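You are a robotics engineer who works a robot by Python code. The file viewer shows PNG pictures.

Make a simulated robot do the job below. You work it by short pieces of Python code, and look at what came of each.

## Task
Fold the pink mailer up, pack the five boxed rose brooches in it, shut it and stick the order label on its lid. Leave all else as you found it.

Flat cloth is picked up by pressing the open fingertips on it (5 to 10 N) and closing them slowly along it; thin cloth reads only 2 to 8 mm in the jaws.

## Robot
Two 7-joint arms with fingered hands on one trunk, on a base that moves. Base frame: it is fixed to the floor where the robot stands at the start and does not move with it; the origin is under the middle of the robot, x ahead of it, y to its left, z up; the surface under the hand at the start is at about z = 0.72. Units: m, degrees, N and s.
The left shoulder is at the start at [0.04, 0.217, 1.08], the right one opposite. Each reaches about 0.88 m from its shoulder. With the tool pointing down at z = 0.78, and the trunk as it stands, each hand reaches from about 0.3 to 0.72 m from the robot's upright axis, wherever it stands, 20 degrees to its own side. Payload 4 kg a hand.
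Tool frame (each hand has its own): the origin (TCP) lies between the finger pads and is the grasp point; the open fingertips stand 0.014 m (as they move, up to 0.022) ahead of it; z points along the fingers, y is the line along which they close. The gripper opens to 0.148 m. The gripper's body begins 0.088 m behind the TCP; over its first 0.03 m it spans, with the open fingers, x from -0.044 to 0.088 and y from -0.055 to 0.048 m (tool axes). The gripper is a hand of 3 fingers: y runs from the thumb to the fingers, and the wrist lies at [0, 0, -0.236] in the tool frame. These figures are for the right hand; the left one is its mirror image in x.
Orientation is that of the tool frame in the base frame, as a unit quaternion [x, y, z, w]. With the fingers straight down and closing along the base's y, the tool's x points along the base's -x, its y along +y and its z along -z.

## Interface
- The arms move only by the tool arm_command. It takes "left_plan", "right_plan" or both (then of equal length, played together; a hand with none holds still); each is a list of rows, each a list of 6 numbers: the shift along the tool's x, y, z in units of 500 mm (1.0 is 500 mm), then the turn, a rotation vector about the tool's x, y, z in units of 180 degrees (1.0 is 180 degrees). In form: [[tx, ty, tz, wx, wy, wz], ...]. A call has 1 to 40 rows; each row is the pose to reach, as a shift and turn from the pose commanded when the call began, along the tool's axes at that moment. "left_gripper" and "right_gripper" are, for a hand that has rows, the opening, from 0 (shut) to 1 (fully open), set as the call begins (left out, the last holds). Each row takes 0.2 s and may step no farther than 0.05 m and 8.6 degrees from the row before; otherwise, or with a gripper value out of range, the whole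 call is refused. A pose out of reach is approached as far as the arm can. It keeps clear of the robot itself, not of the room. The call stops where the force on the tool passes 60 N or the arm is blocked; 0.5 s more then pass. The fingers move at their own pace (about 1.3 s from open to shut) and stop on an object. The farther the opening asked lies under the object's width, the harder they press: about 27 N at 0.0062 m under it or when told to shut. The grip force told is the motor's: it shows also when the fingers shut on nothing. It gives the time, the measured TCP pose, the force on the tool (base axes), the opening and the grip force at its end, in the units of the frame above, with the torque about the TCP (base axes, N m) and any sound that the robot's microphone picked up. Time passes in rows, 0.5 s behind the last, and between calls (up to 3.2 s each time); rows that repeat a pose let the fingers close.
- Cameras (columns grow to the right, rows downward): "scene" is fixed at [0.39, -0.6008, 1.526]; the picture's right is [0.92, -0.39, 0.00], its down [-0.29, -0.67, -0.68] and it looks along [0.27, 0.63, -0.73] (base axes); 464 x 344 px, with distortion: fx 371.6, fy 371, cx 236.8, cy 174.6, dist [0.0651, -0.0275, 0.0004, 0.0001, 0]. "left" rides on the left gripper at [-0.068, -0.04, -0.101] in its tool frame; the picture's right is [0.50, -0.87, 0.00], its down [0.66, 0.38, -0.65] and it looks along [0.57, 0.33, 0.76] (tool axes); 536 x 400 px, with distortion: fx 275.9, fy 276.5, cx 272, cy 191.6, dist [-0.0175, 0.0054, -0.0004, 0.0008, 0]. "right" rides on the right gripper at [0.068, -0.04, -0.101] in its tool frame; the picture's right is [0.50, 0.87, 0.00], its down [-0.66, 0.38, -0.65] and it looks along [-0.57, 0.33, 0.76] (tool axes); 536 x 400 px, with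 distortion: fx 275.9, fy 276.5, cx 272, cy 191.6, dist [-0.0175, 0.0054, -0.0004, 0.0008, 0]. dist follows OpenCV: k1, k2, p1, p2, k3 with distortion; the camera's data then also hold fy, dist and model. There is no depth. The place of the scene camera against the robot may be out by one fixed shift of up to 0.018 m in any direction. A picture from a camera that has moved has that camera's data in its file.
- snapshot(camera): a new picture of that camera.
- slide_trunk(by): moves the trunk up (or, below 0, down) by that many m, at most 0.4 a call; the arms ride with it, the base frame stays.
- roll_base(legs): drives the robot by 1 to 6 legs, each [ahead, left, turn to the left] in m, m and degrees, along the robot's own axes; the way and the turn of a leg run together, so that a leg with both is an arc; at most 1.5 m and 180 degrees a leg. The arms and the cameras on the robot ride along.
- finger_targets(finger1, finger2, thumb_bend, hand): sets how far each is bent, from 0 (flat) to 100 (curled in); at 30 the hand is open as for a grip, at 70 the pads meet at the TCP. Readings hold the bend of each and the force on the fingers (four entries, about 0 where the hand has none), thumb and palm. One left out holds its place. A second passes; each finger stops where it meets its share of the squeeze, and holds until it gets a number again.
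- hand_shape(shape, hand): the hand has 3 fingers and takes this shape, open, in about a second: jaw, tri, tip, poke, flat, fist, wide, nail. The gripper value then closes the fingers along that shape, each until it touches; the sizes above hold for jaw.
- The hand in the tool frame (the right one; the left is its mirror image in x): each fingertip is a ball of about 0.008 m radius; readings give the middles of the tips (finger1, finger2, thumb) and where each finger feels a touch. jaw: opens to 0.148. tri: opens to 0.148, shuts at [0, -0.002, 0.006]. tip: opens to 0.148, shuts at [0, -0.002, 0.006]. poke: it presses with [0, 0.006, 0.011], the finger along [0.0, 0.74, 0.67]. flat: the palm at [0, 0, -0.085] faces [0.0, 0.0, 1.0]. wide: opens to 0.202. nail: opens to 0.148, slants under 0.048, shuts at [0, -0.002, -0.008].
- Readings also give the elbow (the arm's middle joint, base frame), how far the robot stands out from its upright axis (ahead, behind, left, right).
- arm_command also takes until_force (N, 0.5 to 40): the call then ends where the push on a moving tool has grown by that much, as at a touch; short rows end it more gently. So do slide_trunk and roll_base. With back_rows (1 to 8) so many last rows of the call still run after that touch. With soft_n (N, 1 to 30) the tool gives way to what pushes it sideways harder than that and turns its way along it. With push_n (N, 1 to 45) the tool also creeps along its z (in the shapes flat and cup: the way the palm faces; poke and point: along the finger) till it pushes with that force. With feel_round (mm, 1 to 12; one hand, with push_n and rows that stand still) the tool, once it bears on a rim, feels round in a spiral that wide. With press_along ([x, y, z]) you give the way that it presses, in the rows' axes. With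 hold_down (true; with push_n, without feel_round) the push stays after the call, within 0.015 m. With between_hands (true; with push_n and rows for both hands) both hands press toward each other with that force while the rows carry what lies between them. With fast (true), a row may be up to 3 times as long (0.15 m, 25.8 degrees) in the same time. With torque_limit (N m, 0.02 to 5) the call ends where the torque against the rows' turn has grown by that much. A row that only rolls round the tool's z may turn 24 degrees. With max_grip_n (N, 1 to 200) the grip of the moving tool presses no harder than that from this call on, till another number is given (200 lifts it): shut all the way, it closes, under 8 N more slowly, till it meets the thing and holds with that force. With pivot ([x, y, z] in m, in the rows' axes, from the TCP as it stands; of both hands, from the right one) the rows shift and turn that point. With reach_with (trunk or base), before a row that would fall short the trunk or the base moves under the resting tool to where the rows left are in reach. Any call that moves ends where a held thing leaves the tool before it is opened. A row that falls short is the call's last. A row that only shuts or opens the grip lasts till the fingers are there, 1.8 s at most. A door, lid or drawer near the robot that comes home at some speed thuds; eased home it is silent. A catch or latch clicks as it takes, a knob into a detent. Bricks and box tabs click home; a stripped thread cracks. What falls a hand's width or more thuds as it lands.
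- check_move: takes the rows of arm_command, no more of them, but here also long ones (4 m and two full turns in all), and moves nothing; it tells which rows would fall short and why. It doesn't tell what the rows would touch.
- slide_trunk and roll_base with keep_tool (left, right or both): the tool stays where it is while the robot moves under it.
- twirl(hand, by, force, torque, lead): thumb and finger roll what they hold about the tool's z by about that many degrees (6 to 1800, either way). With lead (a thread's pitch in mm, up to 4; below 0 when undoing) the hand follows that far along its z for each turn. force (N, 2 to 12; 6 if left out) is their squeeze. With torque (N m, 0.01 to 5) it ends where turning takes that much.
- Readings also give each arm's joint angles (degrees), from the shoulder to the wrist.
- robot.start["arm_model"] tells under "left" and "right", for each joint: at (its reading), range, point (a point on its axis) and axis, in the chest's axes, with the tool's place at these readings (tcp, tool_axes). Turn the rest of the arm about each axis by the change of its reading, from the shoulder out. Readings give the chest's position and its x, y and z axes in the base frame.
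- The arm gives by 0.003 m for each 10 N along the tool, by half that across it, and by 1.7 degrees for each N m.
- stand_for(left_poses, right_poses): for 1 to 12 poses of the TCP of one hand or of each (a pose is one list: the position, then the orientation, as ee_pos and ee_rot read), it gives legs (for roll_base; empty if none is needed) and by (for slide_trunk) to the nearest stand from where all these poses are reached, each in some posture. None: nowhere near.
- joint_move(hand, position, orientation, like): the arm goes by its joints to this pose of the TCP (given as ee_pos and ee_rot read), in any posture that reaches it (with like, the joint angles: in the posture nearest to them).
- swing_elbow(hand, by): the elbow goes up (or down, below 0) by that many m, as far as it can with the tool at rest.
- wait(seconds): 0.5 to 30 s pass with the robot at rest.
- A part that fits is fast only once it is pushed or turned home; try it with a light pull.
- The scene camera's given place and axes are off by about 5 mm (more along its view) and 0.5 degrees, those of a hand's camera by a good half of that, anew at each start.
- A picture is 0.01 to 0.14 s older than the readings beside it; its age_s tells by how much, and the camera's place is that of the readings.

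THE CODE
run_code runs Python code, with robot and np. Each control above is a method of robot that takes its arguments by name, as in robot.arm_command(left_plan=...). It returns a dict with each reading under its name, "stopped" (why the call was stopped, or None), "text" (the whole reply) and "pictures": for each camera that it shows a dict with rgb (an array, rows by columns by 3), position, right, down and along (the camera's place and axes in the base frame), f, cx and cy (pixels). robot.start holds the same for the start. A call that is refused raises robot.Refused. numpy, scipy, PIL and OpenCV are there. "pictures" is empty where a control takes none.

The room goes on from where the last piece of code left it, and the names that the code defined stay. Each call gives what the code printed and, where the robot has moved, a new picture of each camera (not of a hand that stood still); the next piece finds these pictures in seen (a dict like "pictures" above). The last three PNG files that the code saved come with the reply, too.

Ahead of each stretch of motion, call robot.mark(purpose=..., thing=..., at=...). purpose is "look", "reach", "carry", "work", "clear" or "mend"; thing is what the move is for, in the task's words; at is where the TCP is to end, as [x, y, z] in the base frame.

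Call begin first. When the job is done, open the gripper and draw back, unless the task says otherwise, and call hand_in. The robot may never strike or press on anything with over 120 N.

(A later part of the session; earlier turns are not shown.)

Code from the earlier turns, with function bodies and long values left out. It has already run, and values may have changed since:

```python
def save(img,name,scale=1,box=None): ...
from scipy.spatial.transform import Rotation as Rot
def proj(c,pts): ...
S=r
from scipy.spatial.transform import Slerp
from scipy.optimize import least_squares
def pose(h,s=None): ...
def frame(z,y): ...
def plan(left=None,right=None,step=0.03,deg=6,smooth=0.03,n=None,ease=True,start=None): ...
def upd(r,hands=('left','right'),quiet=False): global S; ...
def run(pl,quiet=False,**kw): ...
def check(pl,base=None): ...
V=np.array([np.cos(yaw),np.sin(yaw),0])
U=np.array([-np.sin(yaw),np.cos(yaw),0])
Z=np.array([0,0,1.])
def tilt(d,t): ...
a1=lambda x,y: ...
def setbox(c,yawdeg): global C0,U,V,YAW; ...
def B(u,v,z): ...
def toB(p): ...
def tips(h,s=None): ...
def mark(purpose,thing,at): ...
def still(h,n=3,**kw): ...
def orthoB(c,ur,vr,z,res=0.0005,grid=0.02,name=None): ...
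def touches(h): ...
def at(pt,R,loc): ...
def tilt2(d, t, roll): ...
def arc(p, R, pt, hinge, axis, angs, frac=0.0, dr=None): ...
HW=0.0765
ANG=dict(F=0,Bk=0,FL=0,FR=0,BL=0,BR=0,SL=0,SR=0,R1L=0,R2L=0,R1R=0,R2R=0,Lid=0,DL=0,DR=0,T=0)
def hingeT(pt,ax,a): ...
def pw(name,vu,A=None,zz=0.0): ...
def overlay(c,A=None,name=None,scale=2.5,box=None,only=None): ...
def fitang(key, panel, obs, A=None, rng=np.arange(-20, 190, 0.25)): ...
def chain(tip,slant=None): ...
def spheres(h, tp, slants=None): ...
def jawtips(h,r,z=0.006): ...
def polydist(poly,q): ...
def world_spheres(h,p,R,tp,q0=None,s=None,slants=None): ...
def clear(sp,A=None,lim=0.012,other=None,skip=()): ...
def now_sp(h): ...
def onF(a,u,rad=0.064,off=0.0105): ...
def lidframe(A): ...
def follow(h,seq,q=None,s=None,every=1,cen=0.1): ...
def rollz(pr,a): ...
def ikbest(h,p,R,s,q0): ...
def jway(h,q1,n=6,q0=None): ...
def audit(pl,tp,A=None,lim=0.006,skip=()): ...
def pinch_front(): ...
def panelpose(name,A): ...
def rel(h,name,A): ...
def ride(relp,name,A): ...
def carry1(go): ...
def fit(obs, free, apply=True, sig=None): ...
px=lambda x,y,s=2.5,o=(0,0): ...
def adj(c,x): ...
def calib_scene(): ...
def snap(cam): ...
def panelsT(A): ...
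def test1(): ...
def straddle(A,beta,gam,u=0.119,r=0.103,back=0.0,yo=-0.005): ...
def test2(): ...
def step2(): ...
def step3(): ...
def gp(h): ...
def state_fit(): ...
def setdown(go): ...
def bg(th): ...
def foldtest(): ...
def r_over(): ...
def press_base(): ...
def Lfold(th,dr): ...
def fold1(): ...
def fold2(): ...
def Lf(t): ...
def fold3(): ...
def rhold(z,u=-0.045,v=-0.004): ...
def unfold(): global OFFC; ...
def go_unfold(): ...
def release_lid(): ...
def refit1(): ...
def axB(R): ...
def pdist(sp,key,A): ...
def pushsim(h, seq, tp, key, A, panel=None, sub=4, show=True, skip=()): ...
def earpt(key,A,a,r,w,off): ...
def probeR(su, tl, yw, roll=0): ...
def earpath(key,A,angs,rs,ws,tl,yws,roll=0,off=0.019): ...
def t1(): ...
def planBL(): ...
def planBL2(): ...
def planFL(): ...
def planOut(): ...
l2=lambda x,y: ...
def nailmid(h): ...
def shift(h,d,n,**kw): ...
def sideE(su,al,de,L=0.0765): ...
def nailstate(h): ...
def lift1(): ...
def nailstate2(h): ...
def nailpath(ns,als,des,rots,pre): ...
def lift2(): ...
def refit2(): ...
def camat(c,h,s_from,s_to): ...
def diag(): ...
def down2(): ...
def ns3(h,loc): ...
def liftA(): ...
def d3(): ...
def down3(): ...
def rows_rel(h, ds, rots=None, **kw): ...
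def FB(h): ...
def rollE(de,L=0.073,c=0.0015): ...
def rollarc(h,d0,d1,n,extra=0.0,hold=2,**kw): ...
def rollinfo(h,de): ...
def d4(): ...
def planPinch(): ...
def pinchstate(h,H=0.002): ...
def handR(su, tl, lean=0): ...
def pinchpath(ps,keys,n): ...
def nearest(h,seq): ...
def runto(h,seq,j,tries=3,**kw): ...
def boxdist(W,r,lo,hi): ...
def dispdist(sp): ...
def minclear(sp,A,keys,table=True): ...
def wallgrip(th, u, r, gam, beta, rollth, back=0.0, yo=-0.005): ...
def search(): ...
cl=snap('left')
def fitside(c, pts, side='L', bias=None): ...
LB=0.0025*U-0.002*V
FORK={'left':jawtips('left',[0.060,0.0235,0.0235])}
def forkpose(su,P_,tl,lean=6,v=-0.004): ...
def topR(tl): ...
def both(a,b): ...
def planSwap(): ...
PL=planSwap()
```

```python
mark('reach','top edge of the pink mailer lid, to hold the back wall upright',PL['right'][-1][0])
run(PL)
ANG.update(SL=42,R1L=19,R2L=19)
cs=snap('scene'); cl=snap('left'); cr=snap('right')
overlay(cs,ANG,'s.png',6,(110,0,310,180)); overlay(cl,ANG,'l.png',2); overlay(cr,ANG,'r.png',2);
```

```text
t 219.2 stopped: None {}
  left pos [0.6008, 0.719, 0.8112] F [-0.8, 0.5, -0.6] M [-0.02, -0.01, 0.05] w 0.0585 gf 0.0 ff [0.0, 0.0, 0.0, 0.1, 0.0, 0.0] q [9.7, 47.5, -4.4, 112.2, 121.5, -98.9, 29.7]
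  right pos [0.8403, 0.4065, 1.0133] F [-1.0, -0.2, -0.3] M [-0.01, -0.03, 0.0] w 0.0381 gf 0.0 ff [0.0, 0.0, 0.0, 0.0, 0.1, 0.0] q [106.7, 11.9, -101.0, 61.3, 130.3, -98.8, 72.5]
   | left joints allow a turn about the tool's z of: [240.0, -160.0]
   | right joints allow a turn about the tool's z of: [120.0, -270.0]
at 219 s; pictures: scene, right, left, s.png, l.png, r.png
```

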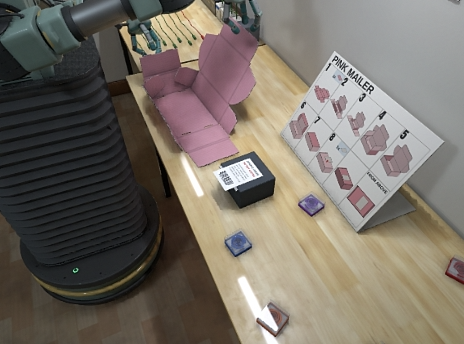

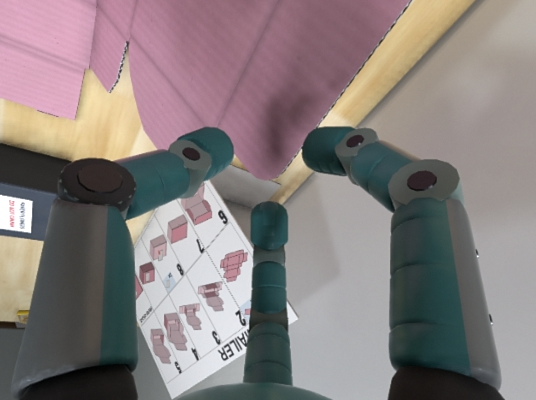

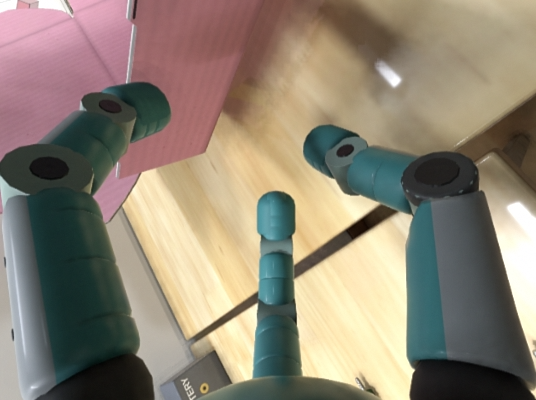

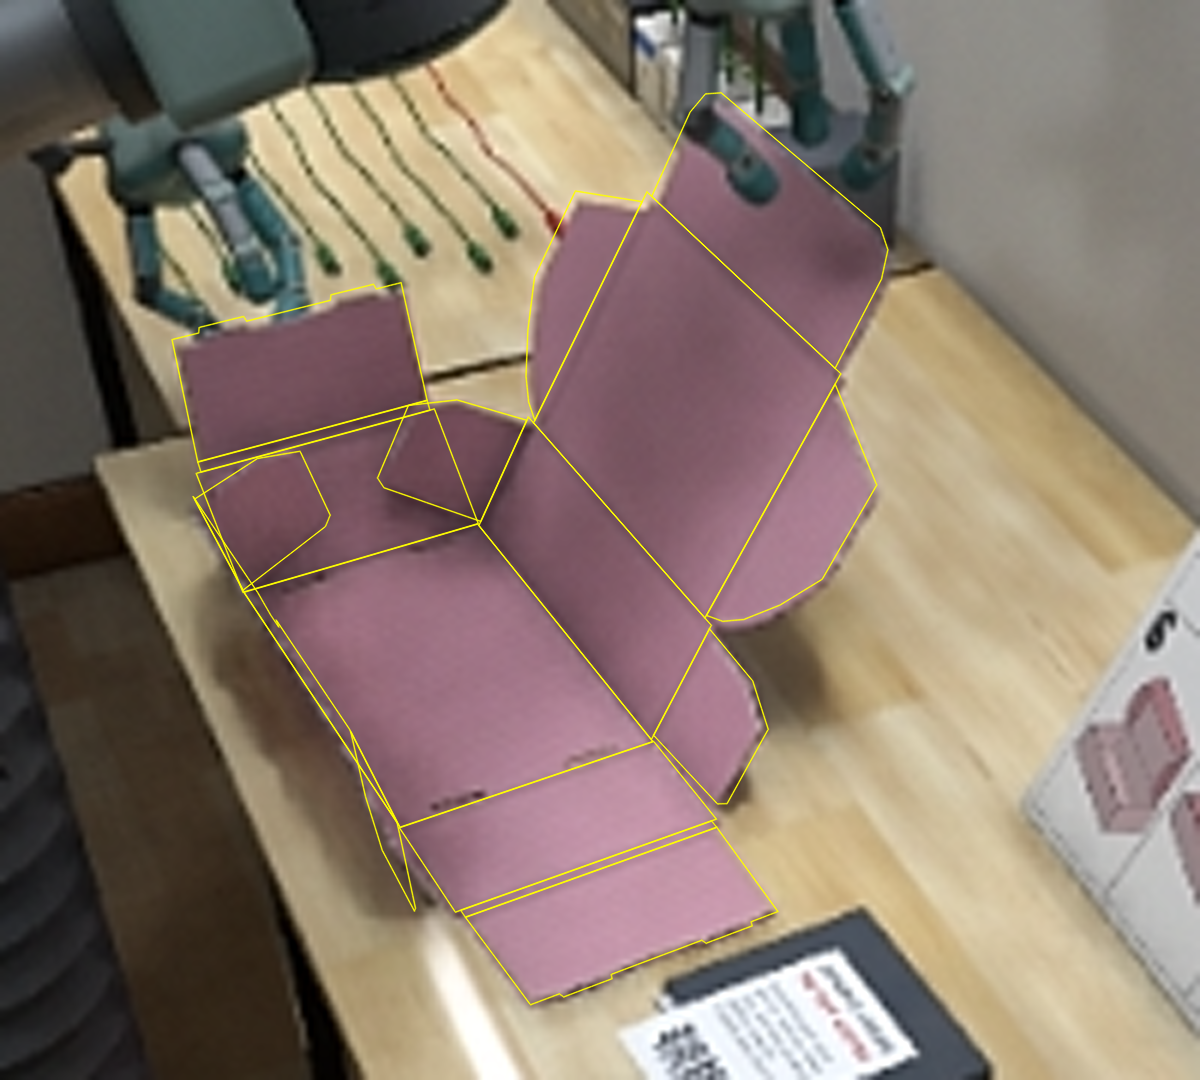

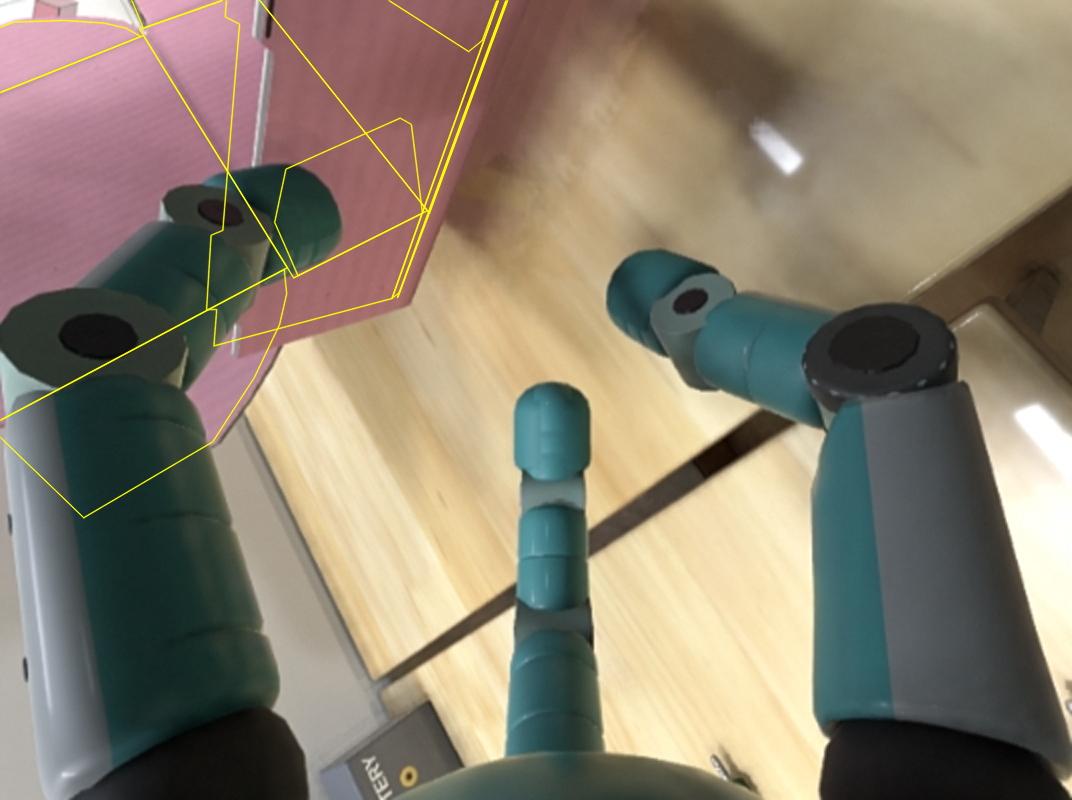

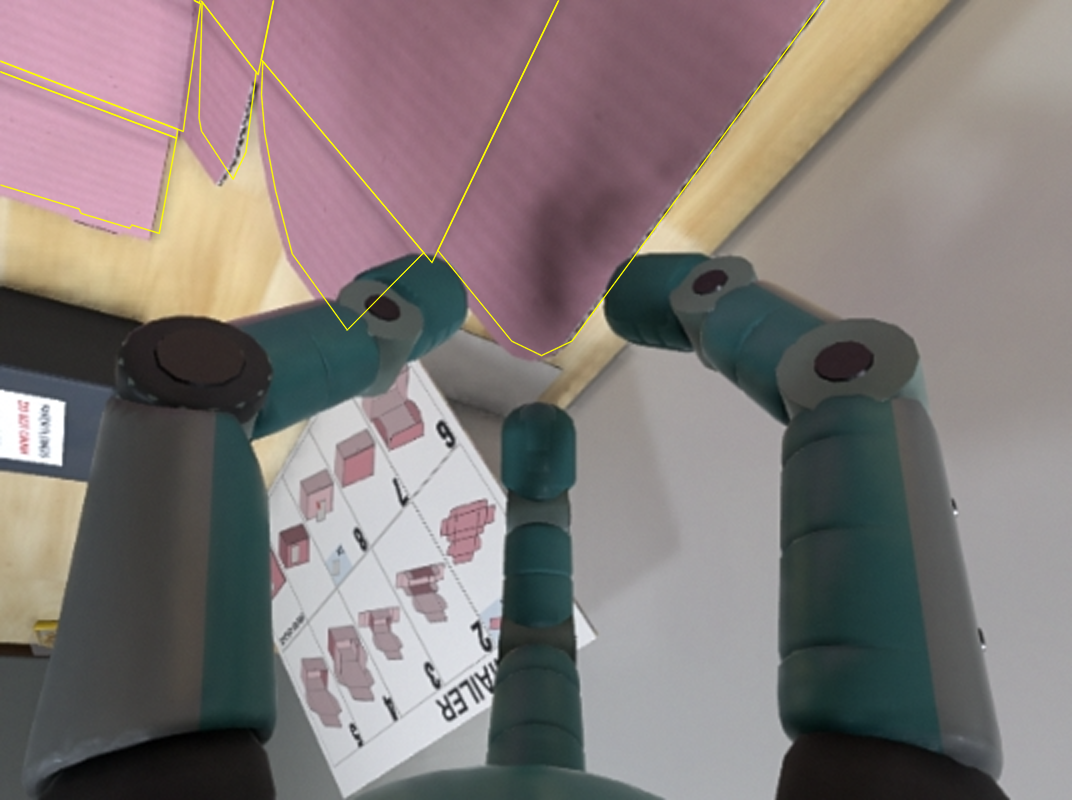

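```python
ANG.update(SL=39,R1L=18.5,R2L=18.5)
def edgeP(th,u=-0.06,r=0.2945): t=np.radians(th); return B(u,HW+r*np.cos(t),r*np.sin(t))
def planPull():
    w=[(B(-0.06,0.228,0.275),topR(12)),at(edgeP(58.2),topR(12),(0,0.002,-0.016))]
    a=plan(right=w,step=0.012,smooth=0.01,ease=False)['right']
    b=[at(edgeP(th),topR(t),(0,y,-0.016)) for th,t,y in zip(np.linspace(58.5,72,7),np.linspace(12,3,7),(0.011,0.013,0.013,0.013,0.013,0.013,0.013))]
    return {'right':a+b}
PL=planPull(); print(len(PL['right'])); audit(PL,{'right':jawtips('right',0.04)},ANG,0.004); follow('right',PL['right'],every=4); check(PL)
```

```text
13
audit 13 rows:
  6 r: f1-tip:T=-1 f1-mid:T=-1 f2-tip:T=2 f2-mid:T=3
  7 r: f2-tip:T=-8 f1-tip:T=-8 f1-mid:T=1
  8 r: f2-tip:T=-2 f1-tip:T=-2
0 [0.85  0.409 1.007] [ 103.   10.  -95.   56.  127. -103.   71.] 0.0 [0.59 0.23 1.21]
4 [0.868 0.414 0.968] [  94.    6.  -83.   49.  116. -107.   70.] 0.0 [0.6  0.25 1.16]
8 [0.837 0.411 0.967] [  93.   10.  -82.   58.  119. -113.   78.] 0.0 [0.59 0.22 1.16]
12 [0.793 0.406 0.985] [  98.   13.  -86.   65.  132. -118.   86.] 0.0 [0.59 0.2  1.18]
every row is in reach
right fingertips at the last pose, as now bent (base frame): [[0.804, 0.429, 0.98], [0.809, 0.384, 0.98], [0.766, 0.402, 0.978]]
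at 219 s; pictures: scene
```

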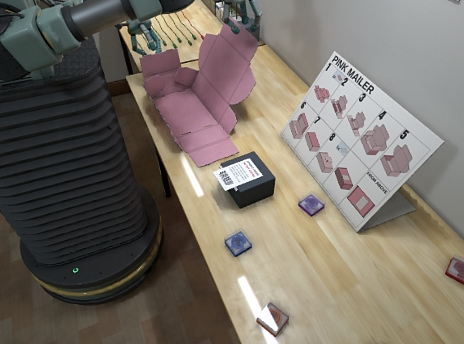

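```python
mark('work','back wall of the pink mailer, by its lid',PL['right'][-1][0])
run(PL,right_gripper=0.4)
print(touches('right'))
ANG.update(Bk=73)
cs=snap('scene'); cr=snap('right')
overlay(cs,ANG,'s.png',6,(110,0,310,180)); overlay(cr,ANG,'r.png',2);
```

```text
t 222.4 stopped: None {}
  right pos [0.793, 0.4052, 0.9847] F [-1.0, 0.3, 0.2] M [0.0, 0.0, -0.03] w 0.0597 gf 0.1 ff [0.3, 0.0, 0.0, 0.1, 0.1, 0.1] q [105.8, 13.4, -102.1, 66.9, 137.8, -104.1, 77.8]
   | right joints allow a turn about the tool's z of: [120.0, -280.0]
[]
at 222 s; pictures: scene, right, s.png, r.png
```

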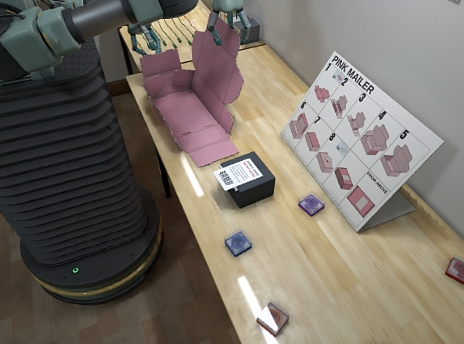

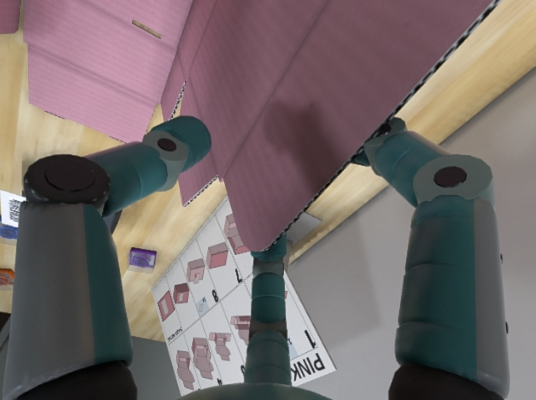

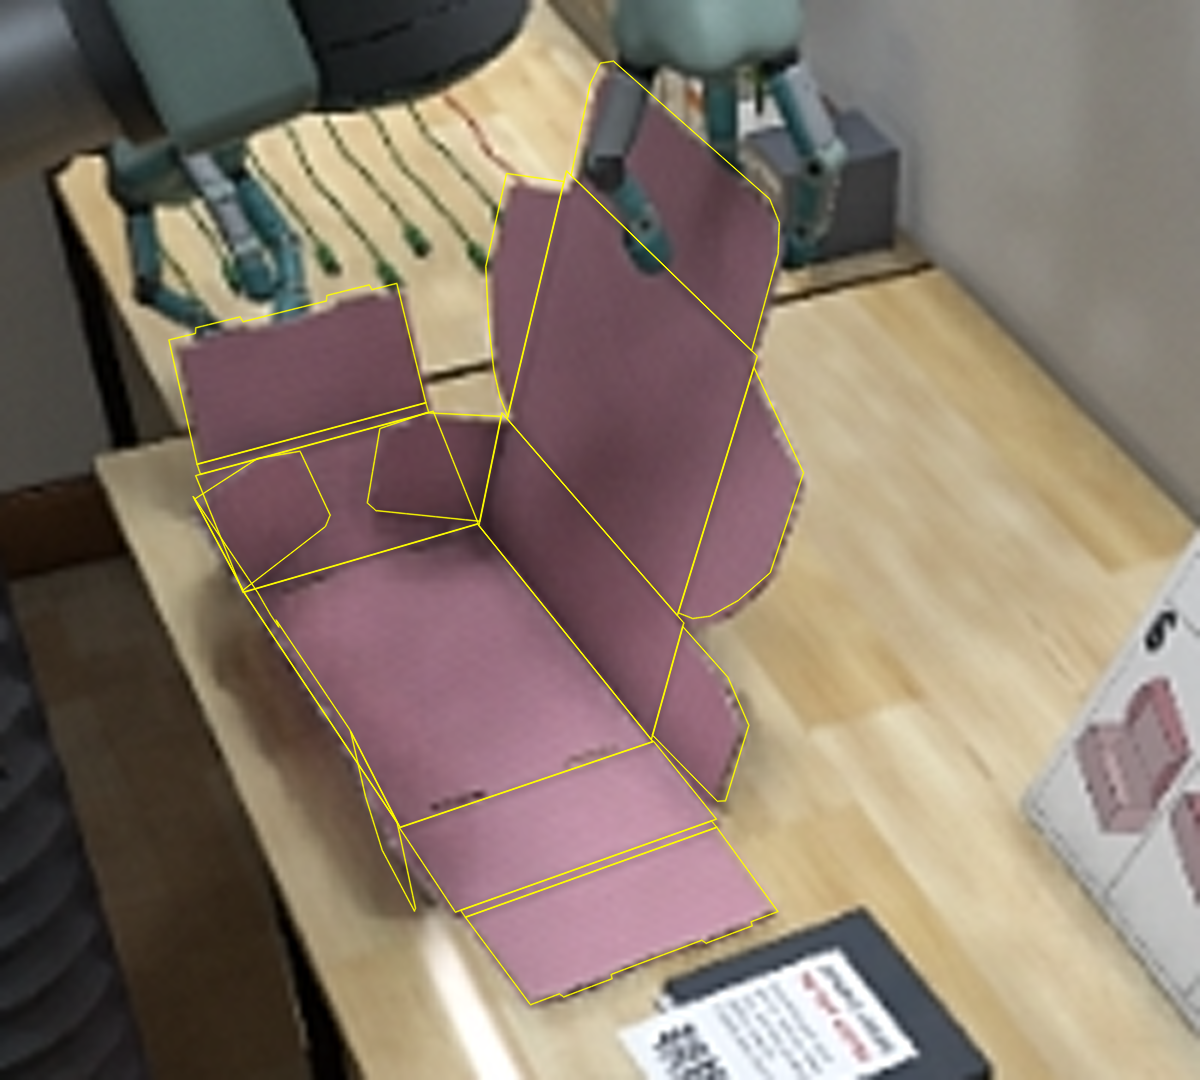

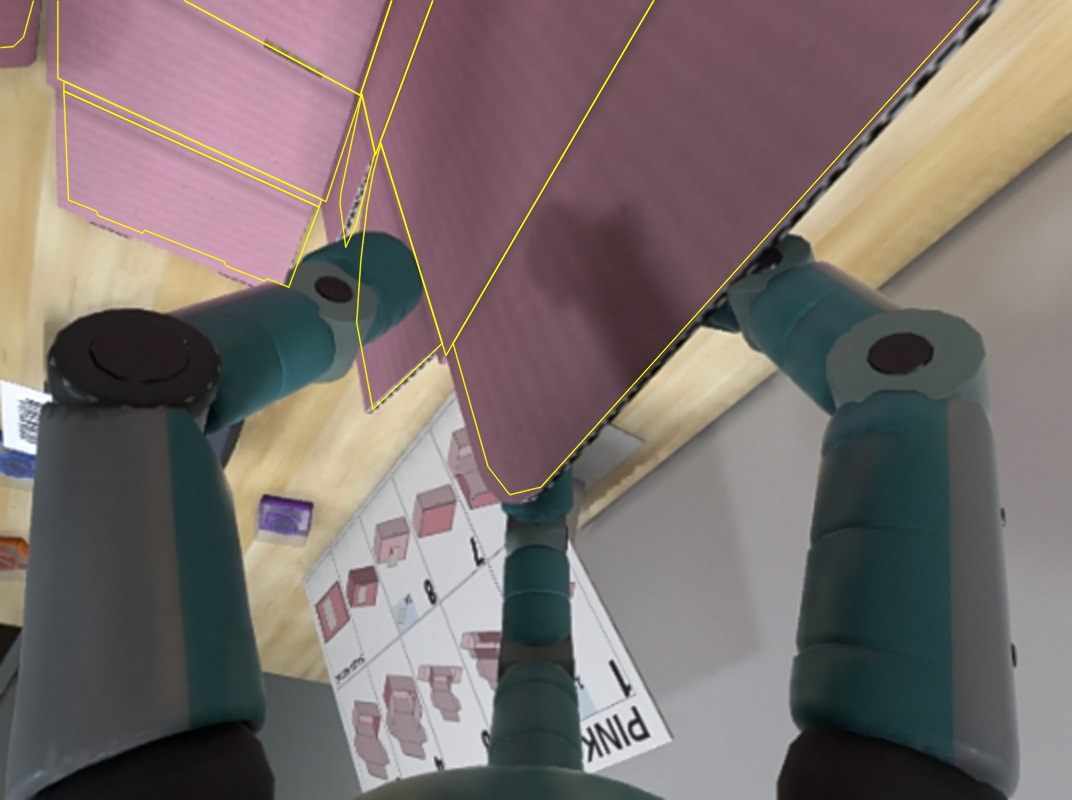

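```python
def pinchTop():
    g=gp('right'); tgt=edgeP(73,r=0.273)
    return {'right':[at(g+(tgt-g)*t,topR(3-12*t),(0,-0.005,0.006)) for t in (0.2,0.4,0.6,0.8,1,1)]}
PL=pinchTop(); print(toB(gp('right')),toB(edgeP(73,r=0.273)))
run(PL,right_gripper=0.0,max_grip_n=18)
print(touches('right'),FB('right'),toB(gp('right')))
cr=snap('right'); overlay(cr,ANG,'r.png',2);
```

```text
[-0.0607  0.1511  0.2564] [-0.06    0.1563  0.2611]
t 225.1 stopped: None {}
  right pos [0.7982, 0.4057, 0.9878] F [-0.1, 0.1, -0.7] M [0.03, 0.02, -0.03] w 0.0039 gf 18.4 ff [16.0, 14.9, 0.0, 0.1, 16.8, 0.0] q [102.3, 2.8, -100.6, 39.6, 154.4, -125.9, 74.5]
   | right_touch: [[0.0021, 0.0015, 0.0054], [-0.0041, 0.002, 0.004], [0.0002, -0.0037, 0.0056]]
   | right joints allow a turn about the tool's z of: [100.0, -270.0]
[array([-0.0587,  0.1616,  0.2602]), array([-0.0649,  0.1623,  0.2615]), array([-0.0606,  0.1564,  0.2609])] [ 0.1 -0.1 -0.7] [-0.0608  0.1551  0.2607]
at 225 s; pictures: scene, right, r.png
```

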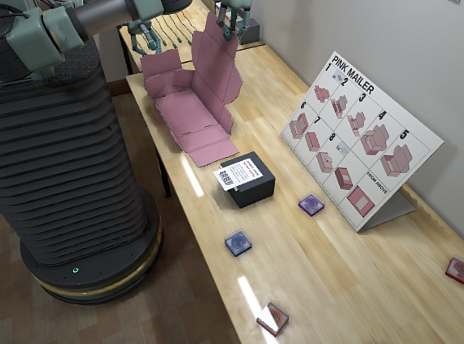

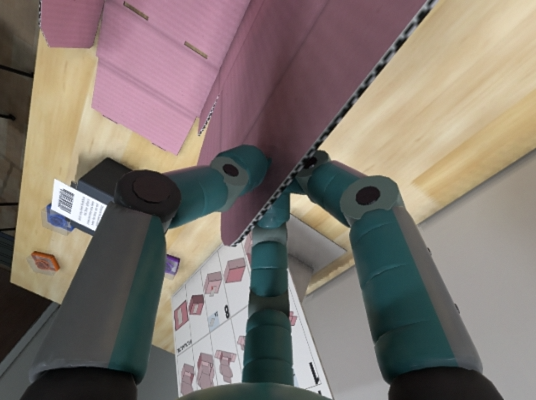

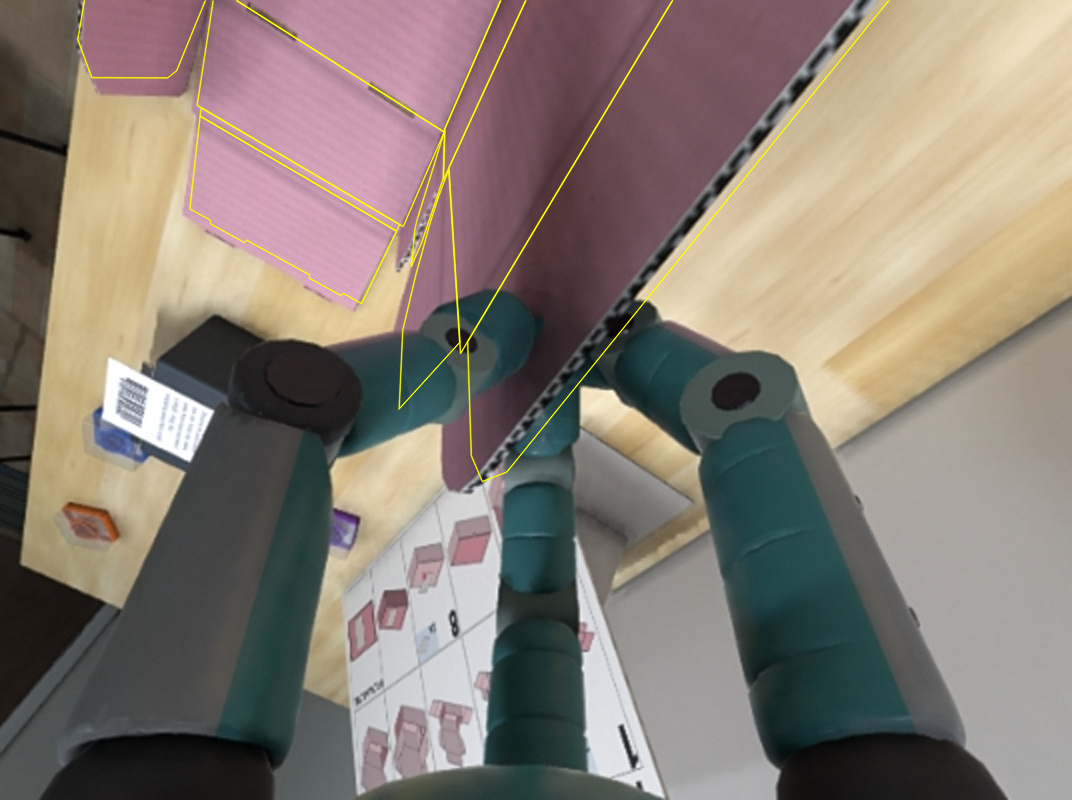

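```python
def planUp():
    b=toB(gp('right')); r=np.hypot(b[1]-HW,b[2]); t0=np.degrees(np.arctan2(b[2],b[1]-HW)); print(r,t0)
    ths=np.r_[t0,t0,t0+0.5,np.linspace(t0+2,90,9),90]; 
    return {'right':[at(edgeP(th,b[0],r),topR(np.interp(th,[t0,90],[-9,0])),(0,-0.005,0.006)) for th in ths]}
PL=planUp(); check(PL)
mark('work','back wall of the pink mailer, by its lid',PL['right'][-1][0])
run(PL,push_n=3.5,hold_down=True)
print(touches('right'),FB('right'),toB(gp('right')))
ANG.update(Bk=87,Lid=3,T=0,BL=85)
cs=snap('scene'); cr=snap('right'); cl=snap('left')
overlay(cs,ANG,'s.png',6,(110,0,310,180)); overlay(cr,ANG,'r.png',2); overlay(cl,ANG,'l.png',2);
```

```text
0.27225866120769887 73.22610849632261
every row is in reach
right fingertips at the last pose, as now bent (base frame): [[0.724, 0.403, 0.996], [0.725, 0.392, 0.997], [0.71, 0.396, 0.996]]
t 228.4 stopped: None {}
  right pos [0.7167, 0.3981, 0.9992] F [1.4, 1.2, 4.6] M [0.0, -0.05, -0.02] w 0.0035 gf 18.1 ff [0.0, 0.1, 0.0, 0.1, 18.0, 0.0] q [108.8, 20.4, -99.6, 86.2, 141.7, -107.0, 91.5]
   | right_touch: [-, -, [0.0001, -0.0036, 0.0045]]
   | right joints allow a turn about the tool's z of: [110.0, -300.0]
[None, None, array([-0.0592,  0.0755,  0.2727])] [1.  1.5 4.6] [-0.0593  0.0741  0.2712]
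at 228 s; pictures: scene, right, s.png, r.png, l.png
```

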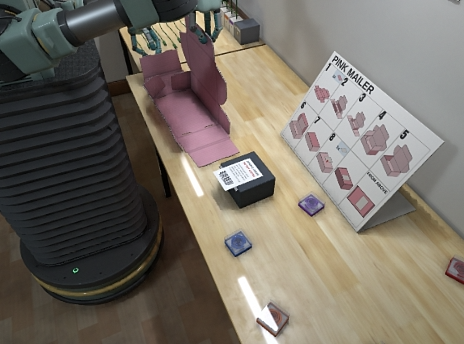

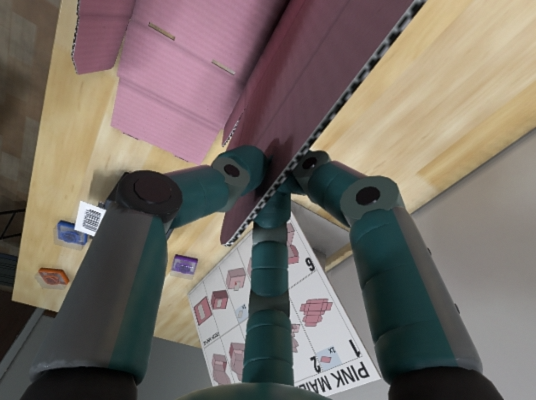

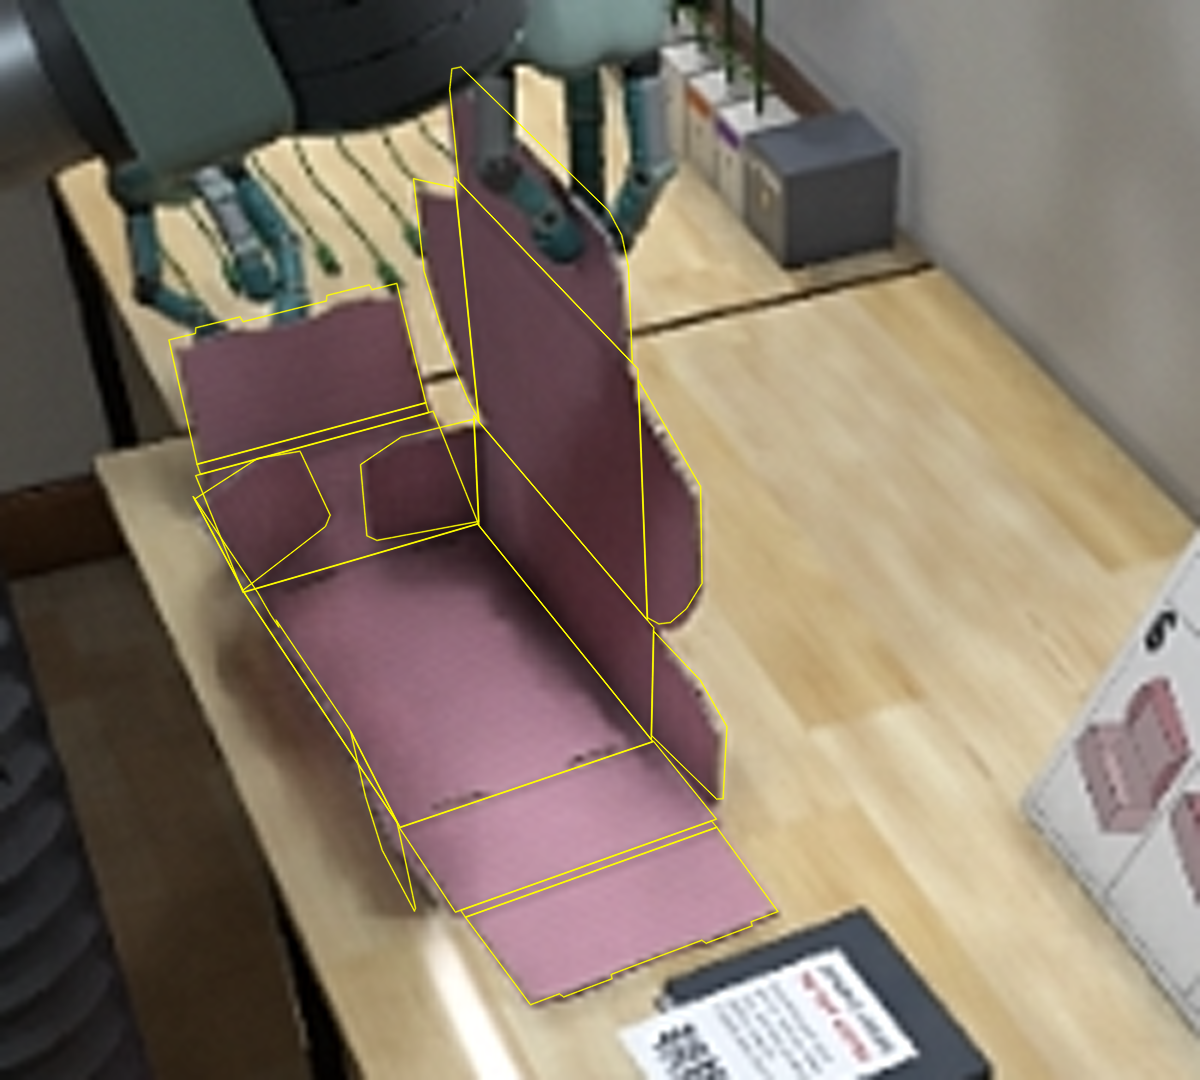

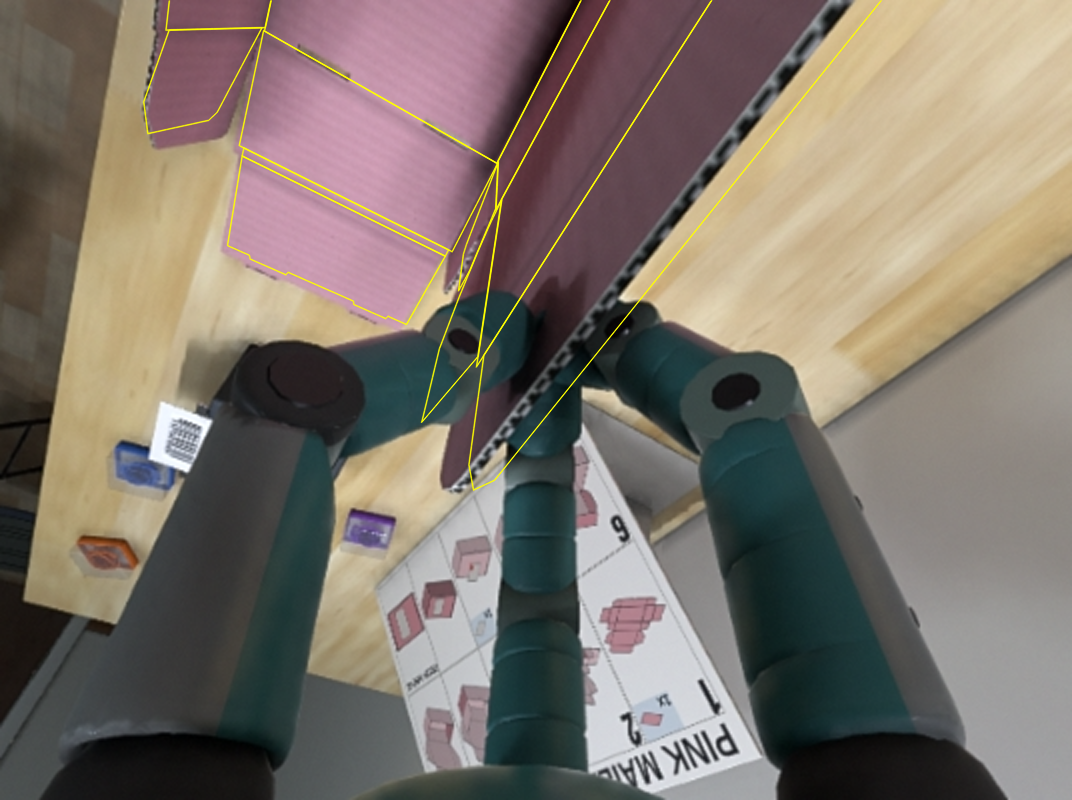

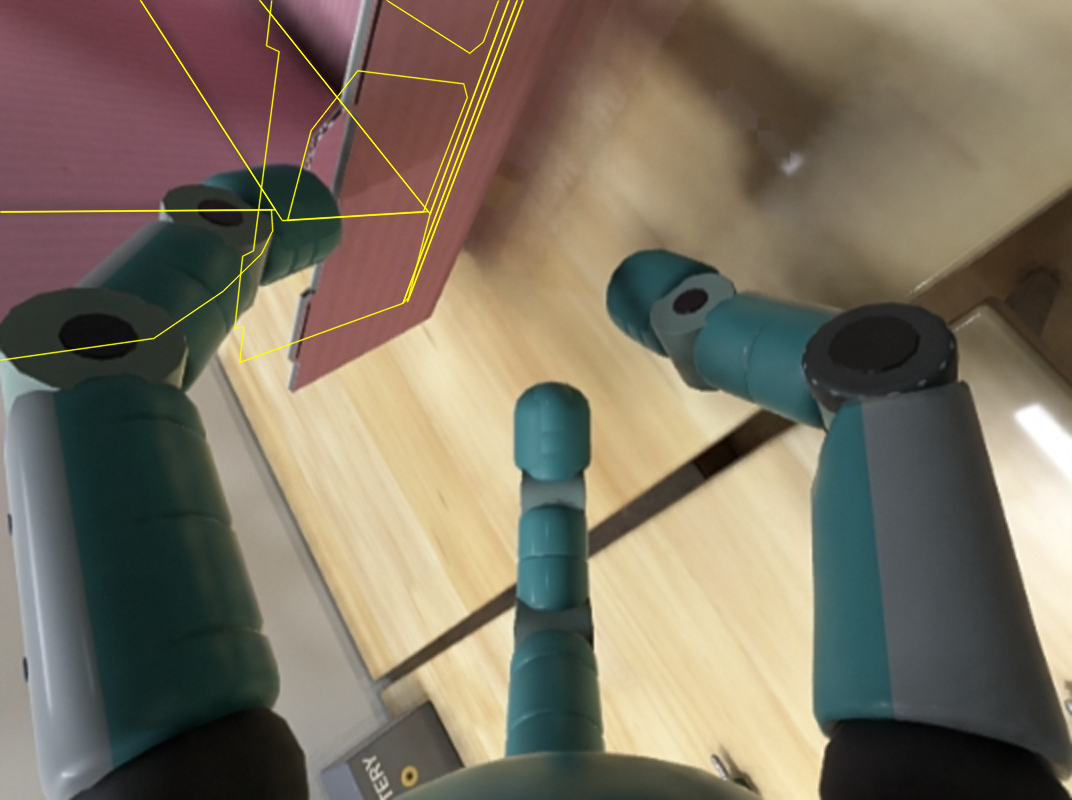

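```python
fitside(cl,[(px(291,389,2),'R2',(0.071,0.275)),(px(430,314,2),'S',(0.077,0.1955))],bias=LB)
def panelpt(al,de,d,off,H=0.002):
    # (u,z) of a point d from the second roll crease, off outside the inner panel's middle
    a,e=np.radians([al,de]); f=lambda x:np.array([np.cos(x),np.sin(x)])
    return np.array([0.1205+H,-0.0009])+0.075*f(a)+0.006*f(a+e/2)+d*f(a+e)+off*f(a+e-np.pi/2)
def forkpath(su,keys,n,lean=6,v=-0.004):
    from scipy.interpolate import PchipInterpolator as Pc
    K=np.array(keys,float); P_=np.array([panelpt(k[0],k[1],k[2],0.009) for k in K]); s=np.r_[0,np.cumsum(np.linalg.norm(np.diff(P_,axis=0),axis=1))]; s/=s[-1]
    Q=Pc(s,K)(np.linspace(0,1,n+1))
    return [forkpose(su,panelpt(q[0],q[1],q[2],0.009),q[3],lean,v) for q in Q],Q
def forkcheck(su,seq,Q):
    h='left' if su>0 else 'right'; sd='L' if su>0 else 'R'
    for (p,R),q in zip(seq,Q):
        A=dict(ANG); A['S'+sd]=q[0]; A['R1'+sd]=A['R2'+sd]=q[1]/2; A['F'+sd]=A['B'+sd]=90
        sp=world_spheres(h,p-su*0.002*U,R,FORK[h])
        print(q.round(3),toB(p+R.apply(FORK[h][0])).round(3),'Q',toB(p+R.apply(FORK[h][1:].mean(0))).round(3),clear(sp,A,0.008,other=now_sp('right' if su>0 else 'left')))
FS,FQ=forkpath(1,[(33,38,0.060,48),(58,50,0.058,44),(74,70,0.057,35),(84,88,0.056,25),(89,101,0.055,16)],14)
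forkcheck(1,FS,FQ); print(toB(tips('left')).round(3))
```

```text
wall, roll [32.4 37.3] [ 0.3 -0.4  0.4 -3. ]
[33.   38.    0.06 48.  ] [ 0.217 -0.004  0.098] Q [0.265 0.002 0.045] f1-tip:R2L=-1
[37.981 39.135  0.06  47.811] [ 0.207 -0.004  0.106] Q [0.255 0.002 0.054] f1-tip:R2L=-1
[42.795 40.89   0.059 47.291] [ 0.196 -0.004  0.113] Q [0.244 0.002 0.061] f1-tip:R2L=-1
[47.44  43.148  0.059 46.513] [ 0.184 -0.004  0.119] Q [0.233 0.001 0.067] f1-tip:R2L=-1
[51.915 45.793  0.058 45.55 ] [ 0.171 -0.004  0.123] Q [0.222 0.001 0.072] f1-tip:R2L=-1
[56.22  48.707  0.058 44.474] [ 0.159 -0.004  0.126] Q [0.21  0.001 0.076] f1-tip:R2L=-2
[60.34  51.954  0.058 43.248] [ 0.146 -0.004  0.127] Q [0.199 0.001 0.078] f1-tip:R2L=-2
[64.241 56.151  0.058 41.48 ] [ 0.133 -0.004  0.127] Q [0.187 0.001 0.08 ] f1-tip:R2L=-2
[67.988 61.094  0.057 39.254] [ 0.121 -0.004  0.125] Q [0.176 0.001 0.08 ] f1-tip:R2L=-2
[71.659 66.473  0.057 36.717] [ 0.108 -0.004  0.121] Q [0.166 0.    0.078] f1-tip:R2L=-2
[75.322 72.028  0.057 33.985] [ 0.096 -0.004  0.116] Q [0.156 0.    0.076] f1-tip:R2L=-2 th-tip:R1L=4 th-tip:SL=4 f2-tip:R1L=5 f2-tip:SL=5 f2-tip:R2L=7 th-tip:R2L=7
[78.959 78.091  0.057 30.776] [ 0.085 -0.004  0.108] Q [ 0.147 -0.     0.072] f1-tip:R2L=-2 f2-tip:SL=-0 f2-tip:R1L=0 th-tip:SL=0 th-tip:R1L=1 f2-tip:R2L=5 th-tip:R2L=7
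[82.489 84.808  0.056 26.929] [ 0.076 -0.004  0.1  ] Q [ 0.14  -0.001  0.067] f1-tip:R2L=-2 f2-tip:SL=-2 th-tip:SL=-1 f2-tip:R1L=-1 th-tip:R1L=2 f2-tip:R2L=6
[85.839 92.331  0.056 22.174] [ 0.069 -0.004  0.089] Q [ 0.135 -0.001  0.062] f2-tip:SL=-3 th-tip:SL=-2 f1-tip:R2L=-2 f2-tip:R1L=2 f2-tip:BL=4 th-tip:FL=4 th-tip:R1L=4
[ 89.    101.      0.055  16.   ] [ 0.064 -0.004  0.077] Q [ 0.132 -0.002  0.058] f1-tip:R2L=-2 f2-tip:SL=-1 th-tip:SL=-1 f2-tip:BL=2 th-tip:FL=2 f2-tip:R1L=5 th-tip:R1L=7 th-mid:SL=8
[[ 0.228 -0.004  0.13 ]
 [ 0.276  0.019  0.079]
 [ 0.275 -0.02   0.075]]
at 228 s; pictures: none, as the robot has not moved
```

```python
FS,FQ=forkpath(1,[(32.5,37.5,0.060,48),(56,52,0.058,46),(69,76,0.056,39),(75,98,0.054,32),(82,101,0.054,25),(89.5,102,0.054,17)],16)
forkcheck(1,FS,FQ)
PL={'left':plan(left=[forkpose(1,(0.228,0.106),48),FS[0]],step=0.013,smooth=0.008,ease=False)['left']+FS[1:]}
follow('left',PL['left'],every=4); check(PL); print(len(PL['left']))
```

```text
[32.5  37.5   0.06 48.  ] [ 0.218 -0.004  0.097] Q [0.266 0.002 0.044] f1-tip:R2L=-1
[36.741 38.512  0.06  47.935] [ 0.21  -0.004  0.104] Q [0.258 0.002 0.051] f1-tip:R2L=-1
[40.812 40.194  0.059 47.751] [ 0.2   -0.004  0.111] Q [0.249 0.002 0.058] f1-tip:R2L=-1
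[44.71  42.43   0.059 47.462] [ 0.19  -0.004  0.116] Q [0.239 0.002 0.063] f1-tip:R2L=-1
[48.433 45.108  0.059 47.083] [ 0.18  -0.004  0.12 ] Q [0.228 0.001 0.068] f1-tip:R2L=-1
[51.978 48.114  0.058 46.627] [ 0.169 -0.004  0.123] Q [0.218 0.001 0.071] f1-tip:R2L=-1
[55.342 51.334  0.058 46.111] [ 0.158 -0.004  0.125] Q [0.208 0.001 0.074] f1-tip:R2L=-2
[58.535 55.008  0.058 45.355] [ 0.147 -0.004  0.126] Q [0.198 0.001 0.075] f1-tip:R2L=-2
[61.57  59.693  0.057 44.058] [ 0.136 -0.004  0.125] Q [0.188 0.001 0.075] f1-tip:R2L=-2
[64.437 65.182  0.057 42.373] [ 0.125 -0.004  0.122] Q [0.178 0.001 0.074] f1-tip:R2L=-2
[67.121 71.24   0.056 40.468] [ 0.114 -0.004  0.118] Q [0.169 0.001 0.072] f1-tip:R2L=-2 th-tip:R1L=7 th-tip:SL=7 f2-tip:R1L=7 f2-tip:SL=8
[69.581 77.792  0.056 38.504] [ 0.105 -0.004  0.113] Q [0.161 0.001 0.068] f1-tip:R2L=-2 f2-tip:R1L=2 f2-tip:SL=2 th-tip:SL=2 th-tip:R1L=3 f2-tip:R2L=5 th-tip:R2L=8
[71.473 86.81   0.055 36.387] [ 0.096 -0.004  0.104] Q [0.154 0.    0.062] f1-tip:R2L=-2 f2-tip:SL=-1 th-tip:SL=0 f2-tip:R1L=1 th-tip:R1L=4 f2-tip:R2L=7
[73.527 95.346  0.054 33.719] [ 0.089 -0.004  0.095] Q [0.149 0.    0.056] f1-tip:R2L=-2 f2-tip:SL=-1 th-tip:SL=-0 f2-tip:R1L=4 th-tip:R1L=7
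[77.21  99.465  0.054 29.746] [ 0.082 -0.004  0.089] Q [ 0.144 -0.     0.054] f1-tip:R2L=-2 f2-tip:SL=-1 th-tip:SL=-0 f2-tip:R1L=5
[ 83.224 101.249   0.054  23.73 ] [ 0.073 -0.004  0.083] Q [ 0.138 -0.001  0.054] f1-tip:R2L=-2 f2-tip:SL=-1 th-tip:SL=-1 f2-tip:R1L=6 f2-tip:BL=8 th-tip:FL=8
[ 89.5   102.      0.054  17.   ] [ 0.064 -0.004  0.076] Q [ 0.132 -0.002  0.055] f1-tip:R2L=-2 f2-tip:SL=-1 th-tip:SL=-1 f2-tip:BL=2 th-tip:FL=2 f2-tip:R1L=7
0 [0.601 0.719 0.8  ] [ 10.  47.  -6. 110. 121. -97.  27.] 0.0 [0.3  0.96 0.89]
4 [0.605 0.692 0.793] [ 12.  48. -13. 111. 116. -90.  27.] 0.0 [0.31 0.96 0.89]
8 [0.609 0.651 0.808] [ 20.  48. -23. 116. 110. -86.  36.] 0.0 [0.34 0.96 0.9 ]
12 [0.613 0.611 0.806] [ 29.  46. -35. 120. 102. -87.  48.] 0.0 [0.38 0.94 0.91]
16 [0.615 0.584 0.787] [ 39.  42. -50. 121.  94. -94.  64.] 0.0 [0.43 0.92 0.92]
18 [0.615 0.57  0.786] [  53.   37.  -65.  121.   95. -106.   83.] 0.0 [0.48 0.89 0.95]
every row is in reach
left fingertips at the last pose, as now bent (base frame): [[0.62, 0.511, 0.797], [0.634, 0.581, 0.778], [0.595, 0.577, 0.774]]
19
at 228 s; pictures: scene
```

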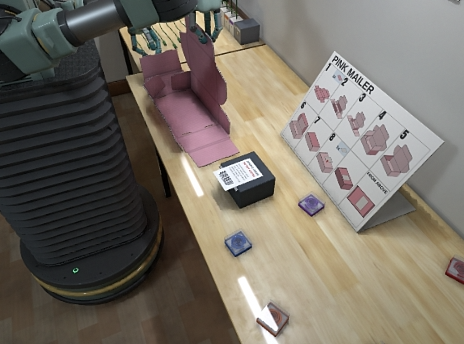

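```python
mark('work','left inner wall of the pink mailer',PL['left'][-1][0])
run({'left':PL['left'][:13]})
print(touches('left'),FB('left'),FB('right'),toB(gp('right')))
ANG.update(SL=67,R1L=35.5,R2L=35.5,BL=90,FL=84)
cs=snap('scene'); cl=snap('left')
overlay(cs,ANG,'s.png',8,(120,20,250,150)); overlay(cl,ANG,'l.png',2);
```

```text
t 231.7 stopped: None {}
  left pos [0.6136, 0.6105, 0.8057] F [0.1, 0.8, -0.6] M [-0.01, 0.0, -0.02] w 0.0616 gf 0.3 ff [0.7, 0.1, 0.0, 0.0, 0.1, 0.0] q [22.1, 38.0, -22.1, 120.8, 104.1, -101.7, 51.6]
   | left_touch: [[-0.0566, 0.0293, 0.0128], -, -]
   | right_touch: [-, -, [0.0005, -0.0036, 0.0058]]
   | left joints allow a turn about the tool's z of: [250.0, -120.0]
[array([ 0.1066, -0.0062,  0.115 ]), None, None] [ 0.8  0.2 -0.6] [0.9 0.6 4.1] [-0.0595  0.0744  0.2711]
at 232 s; pictures: scene, left, s.png, l.png
```

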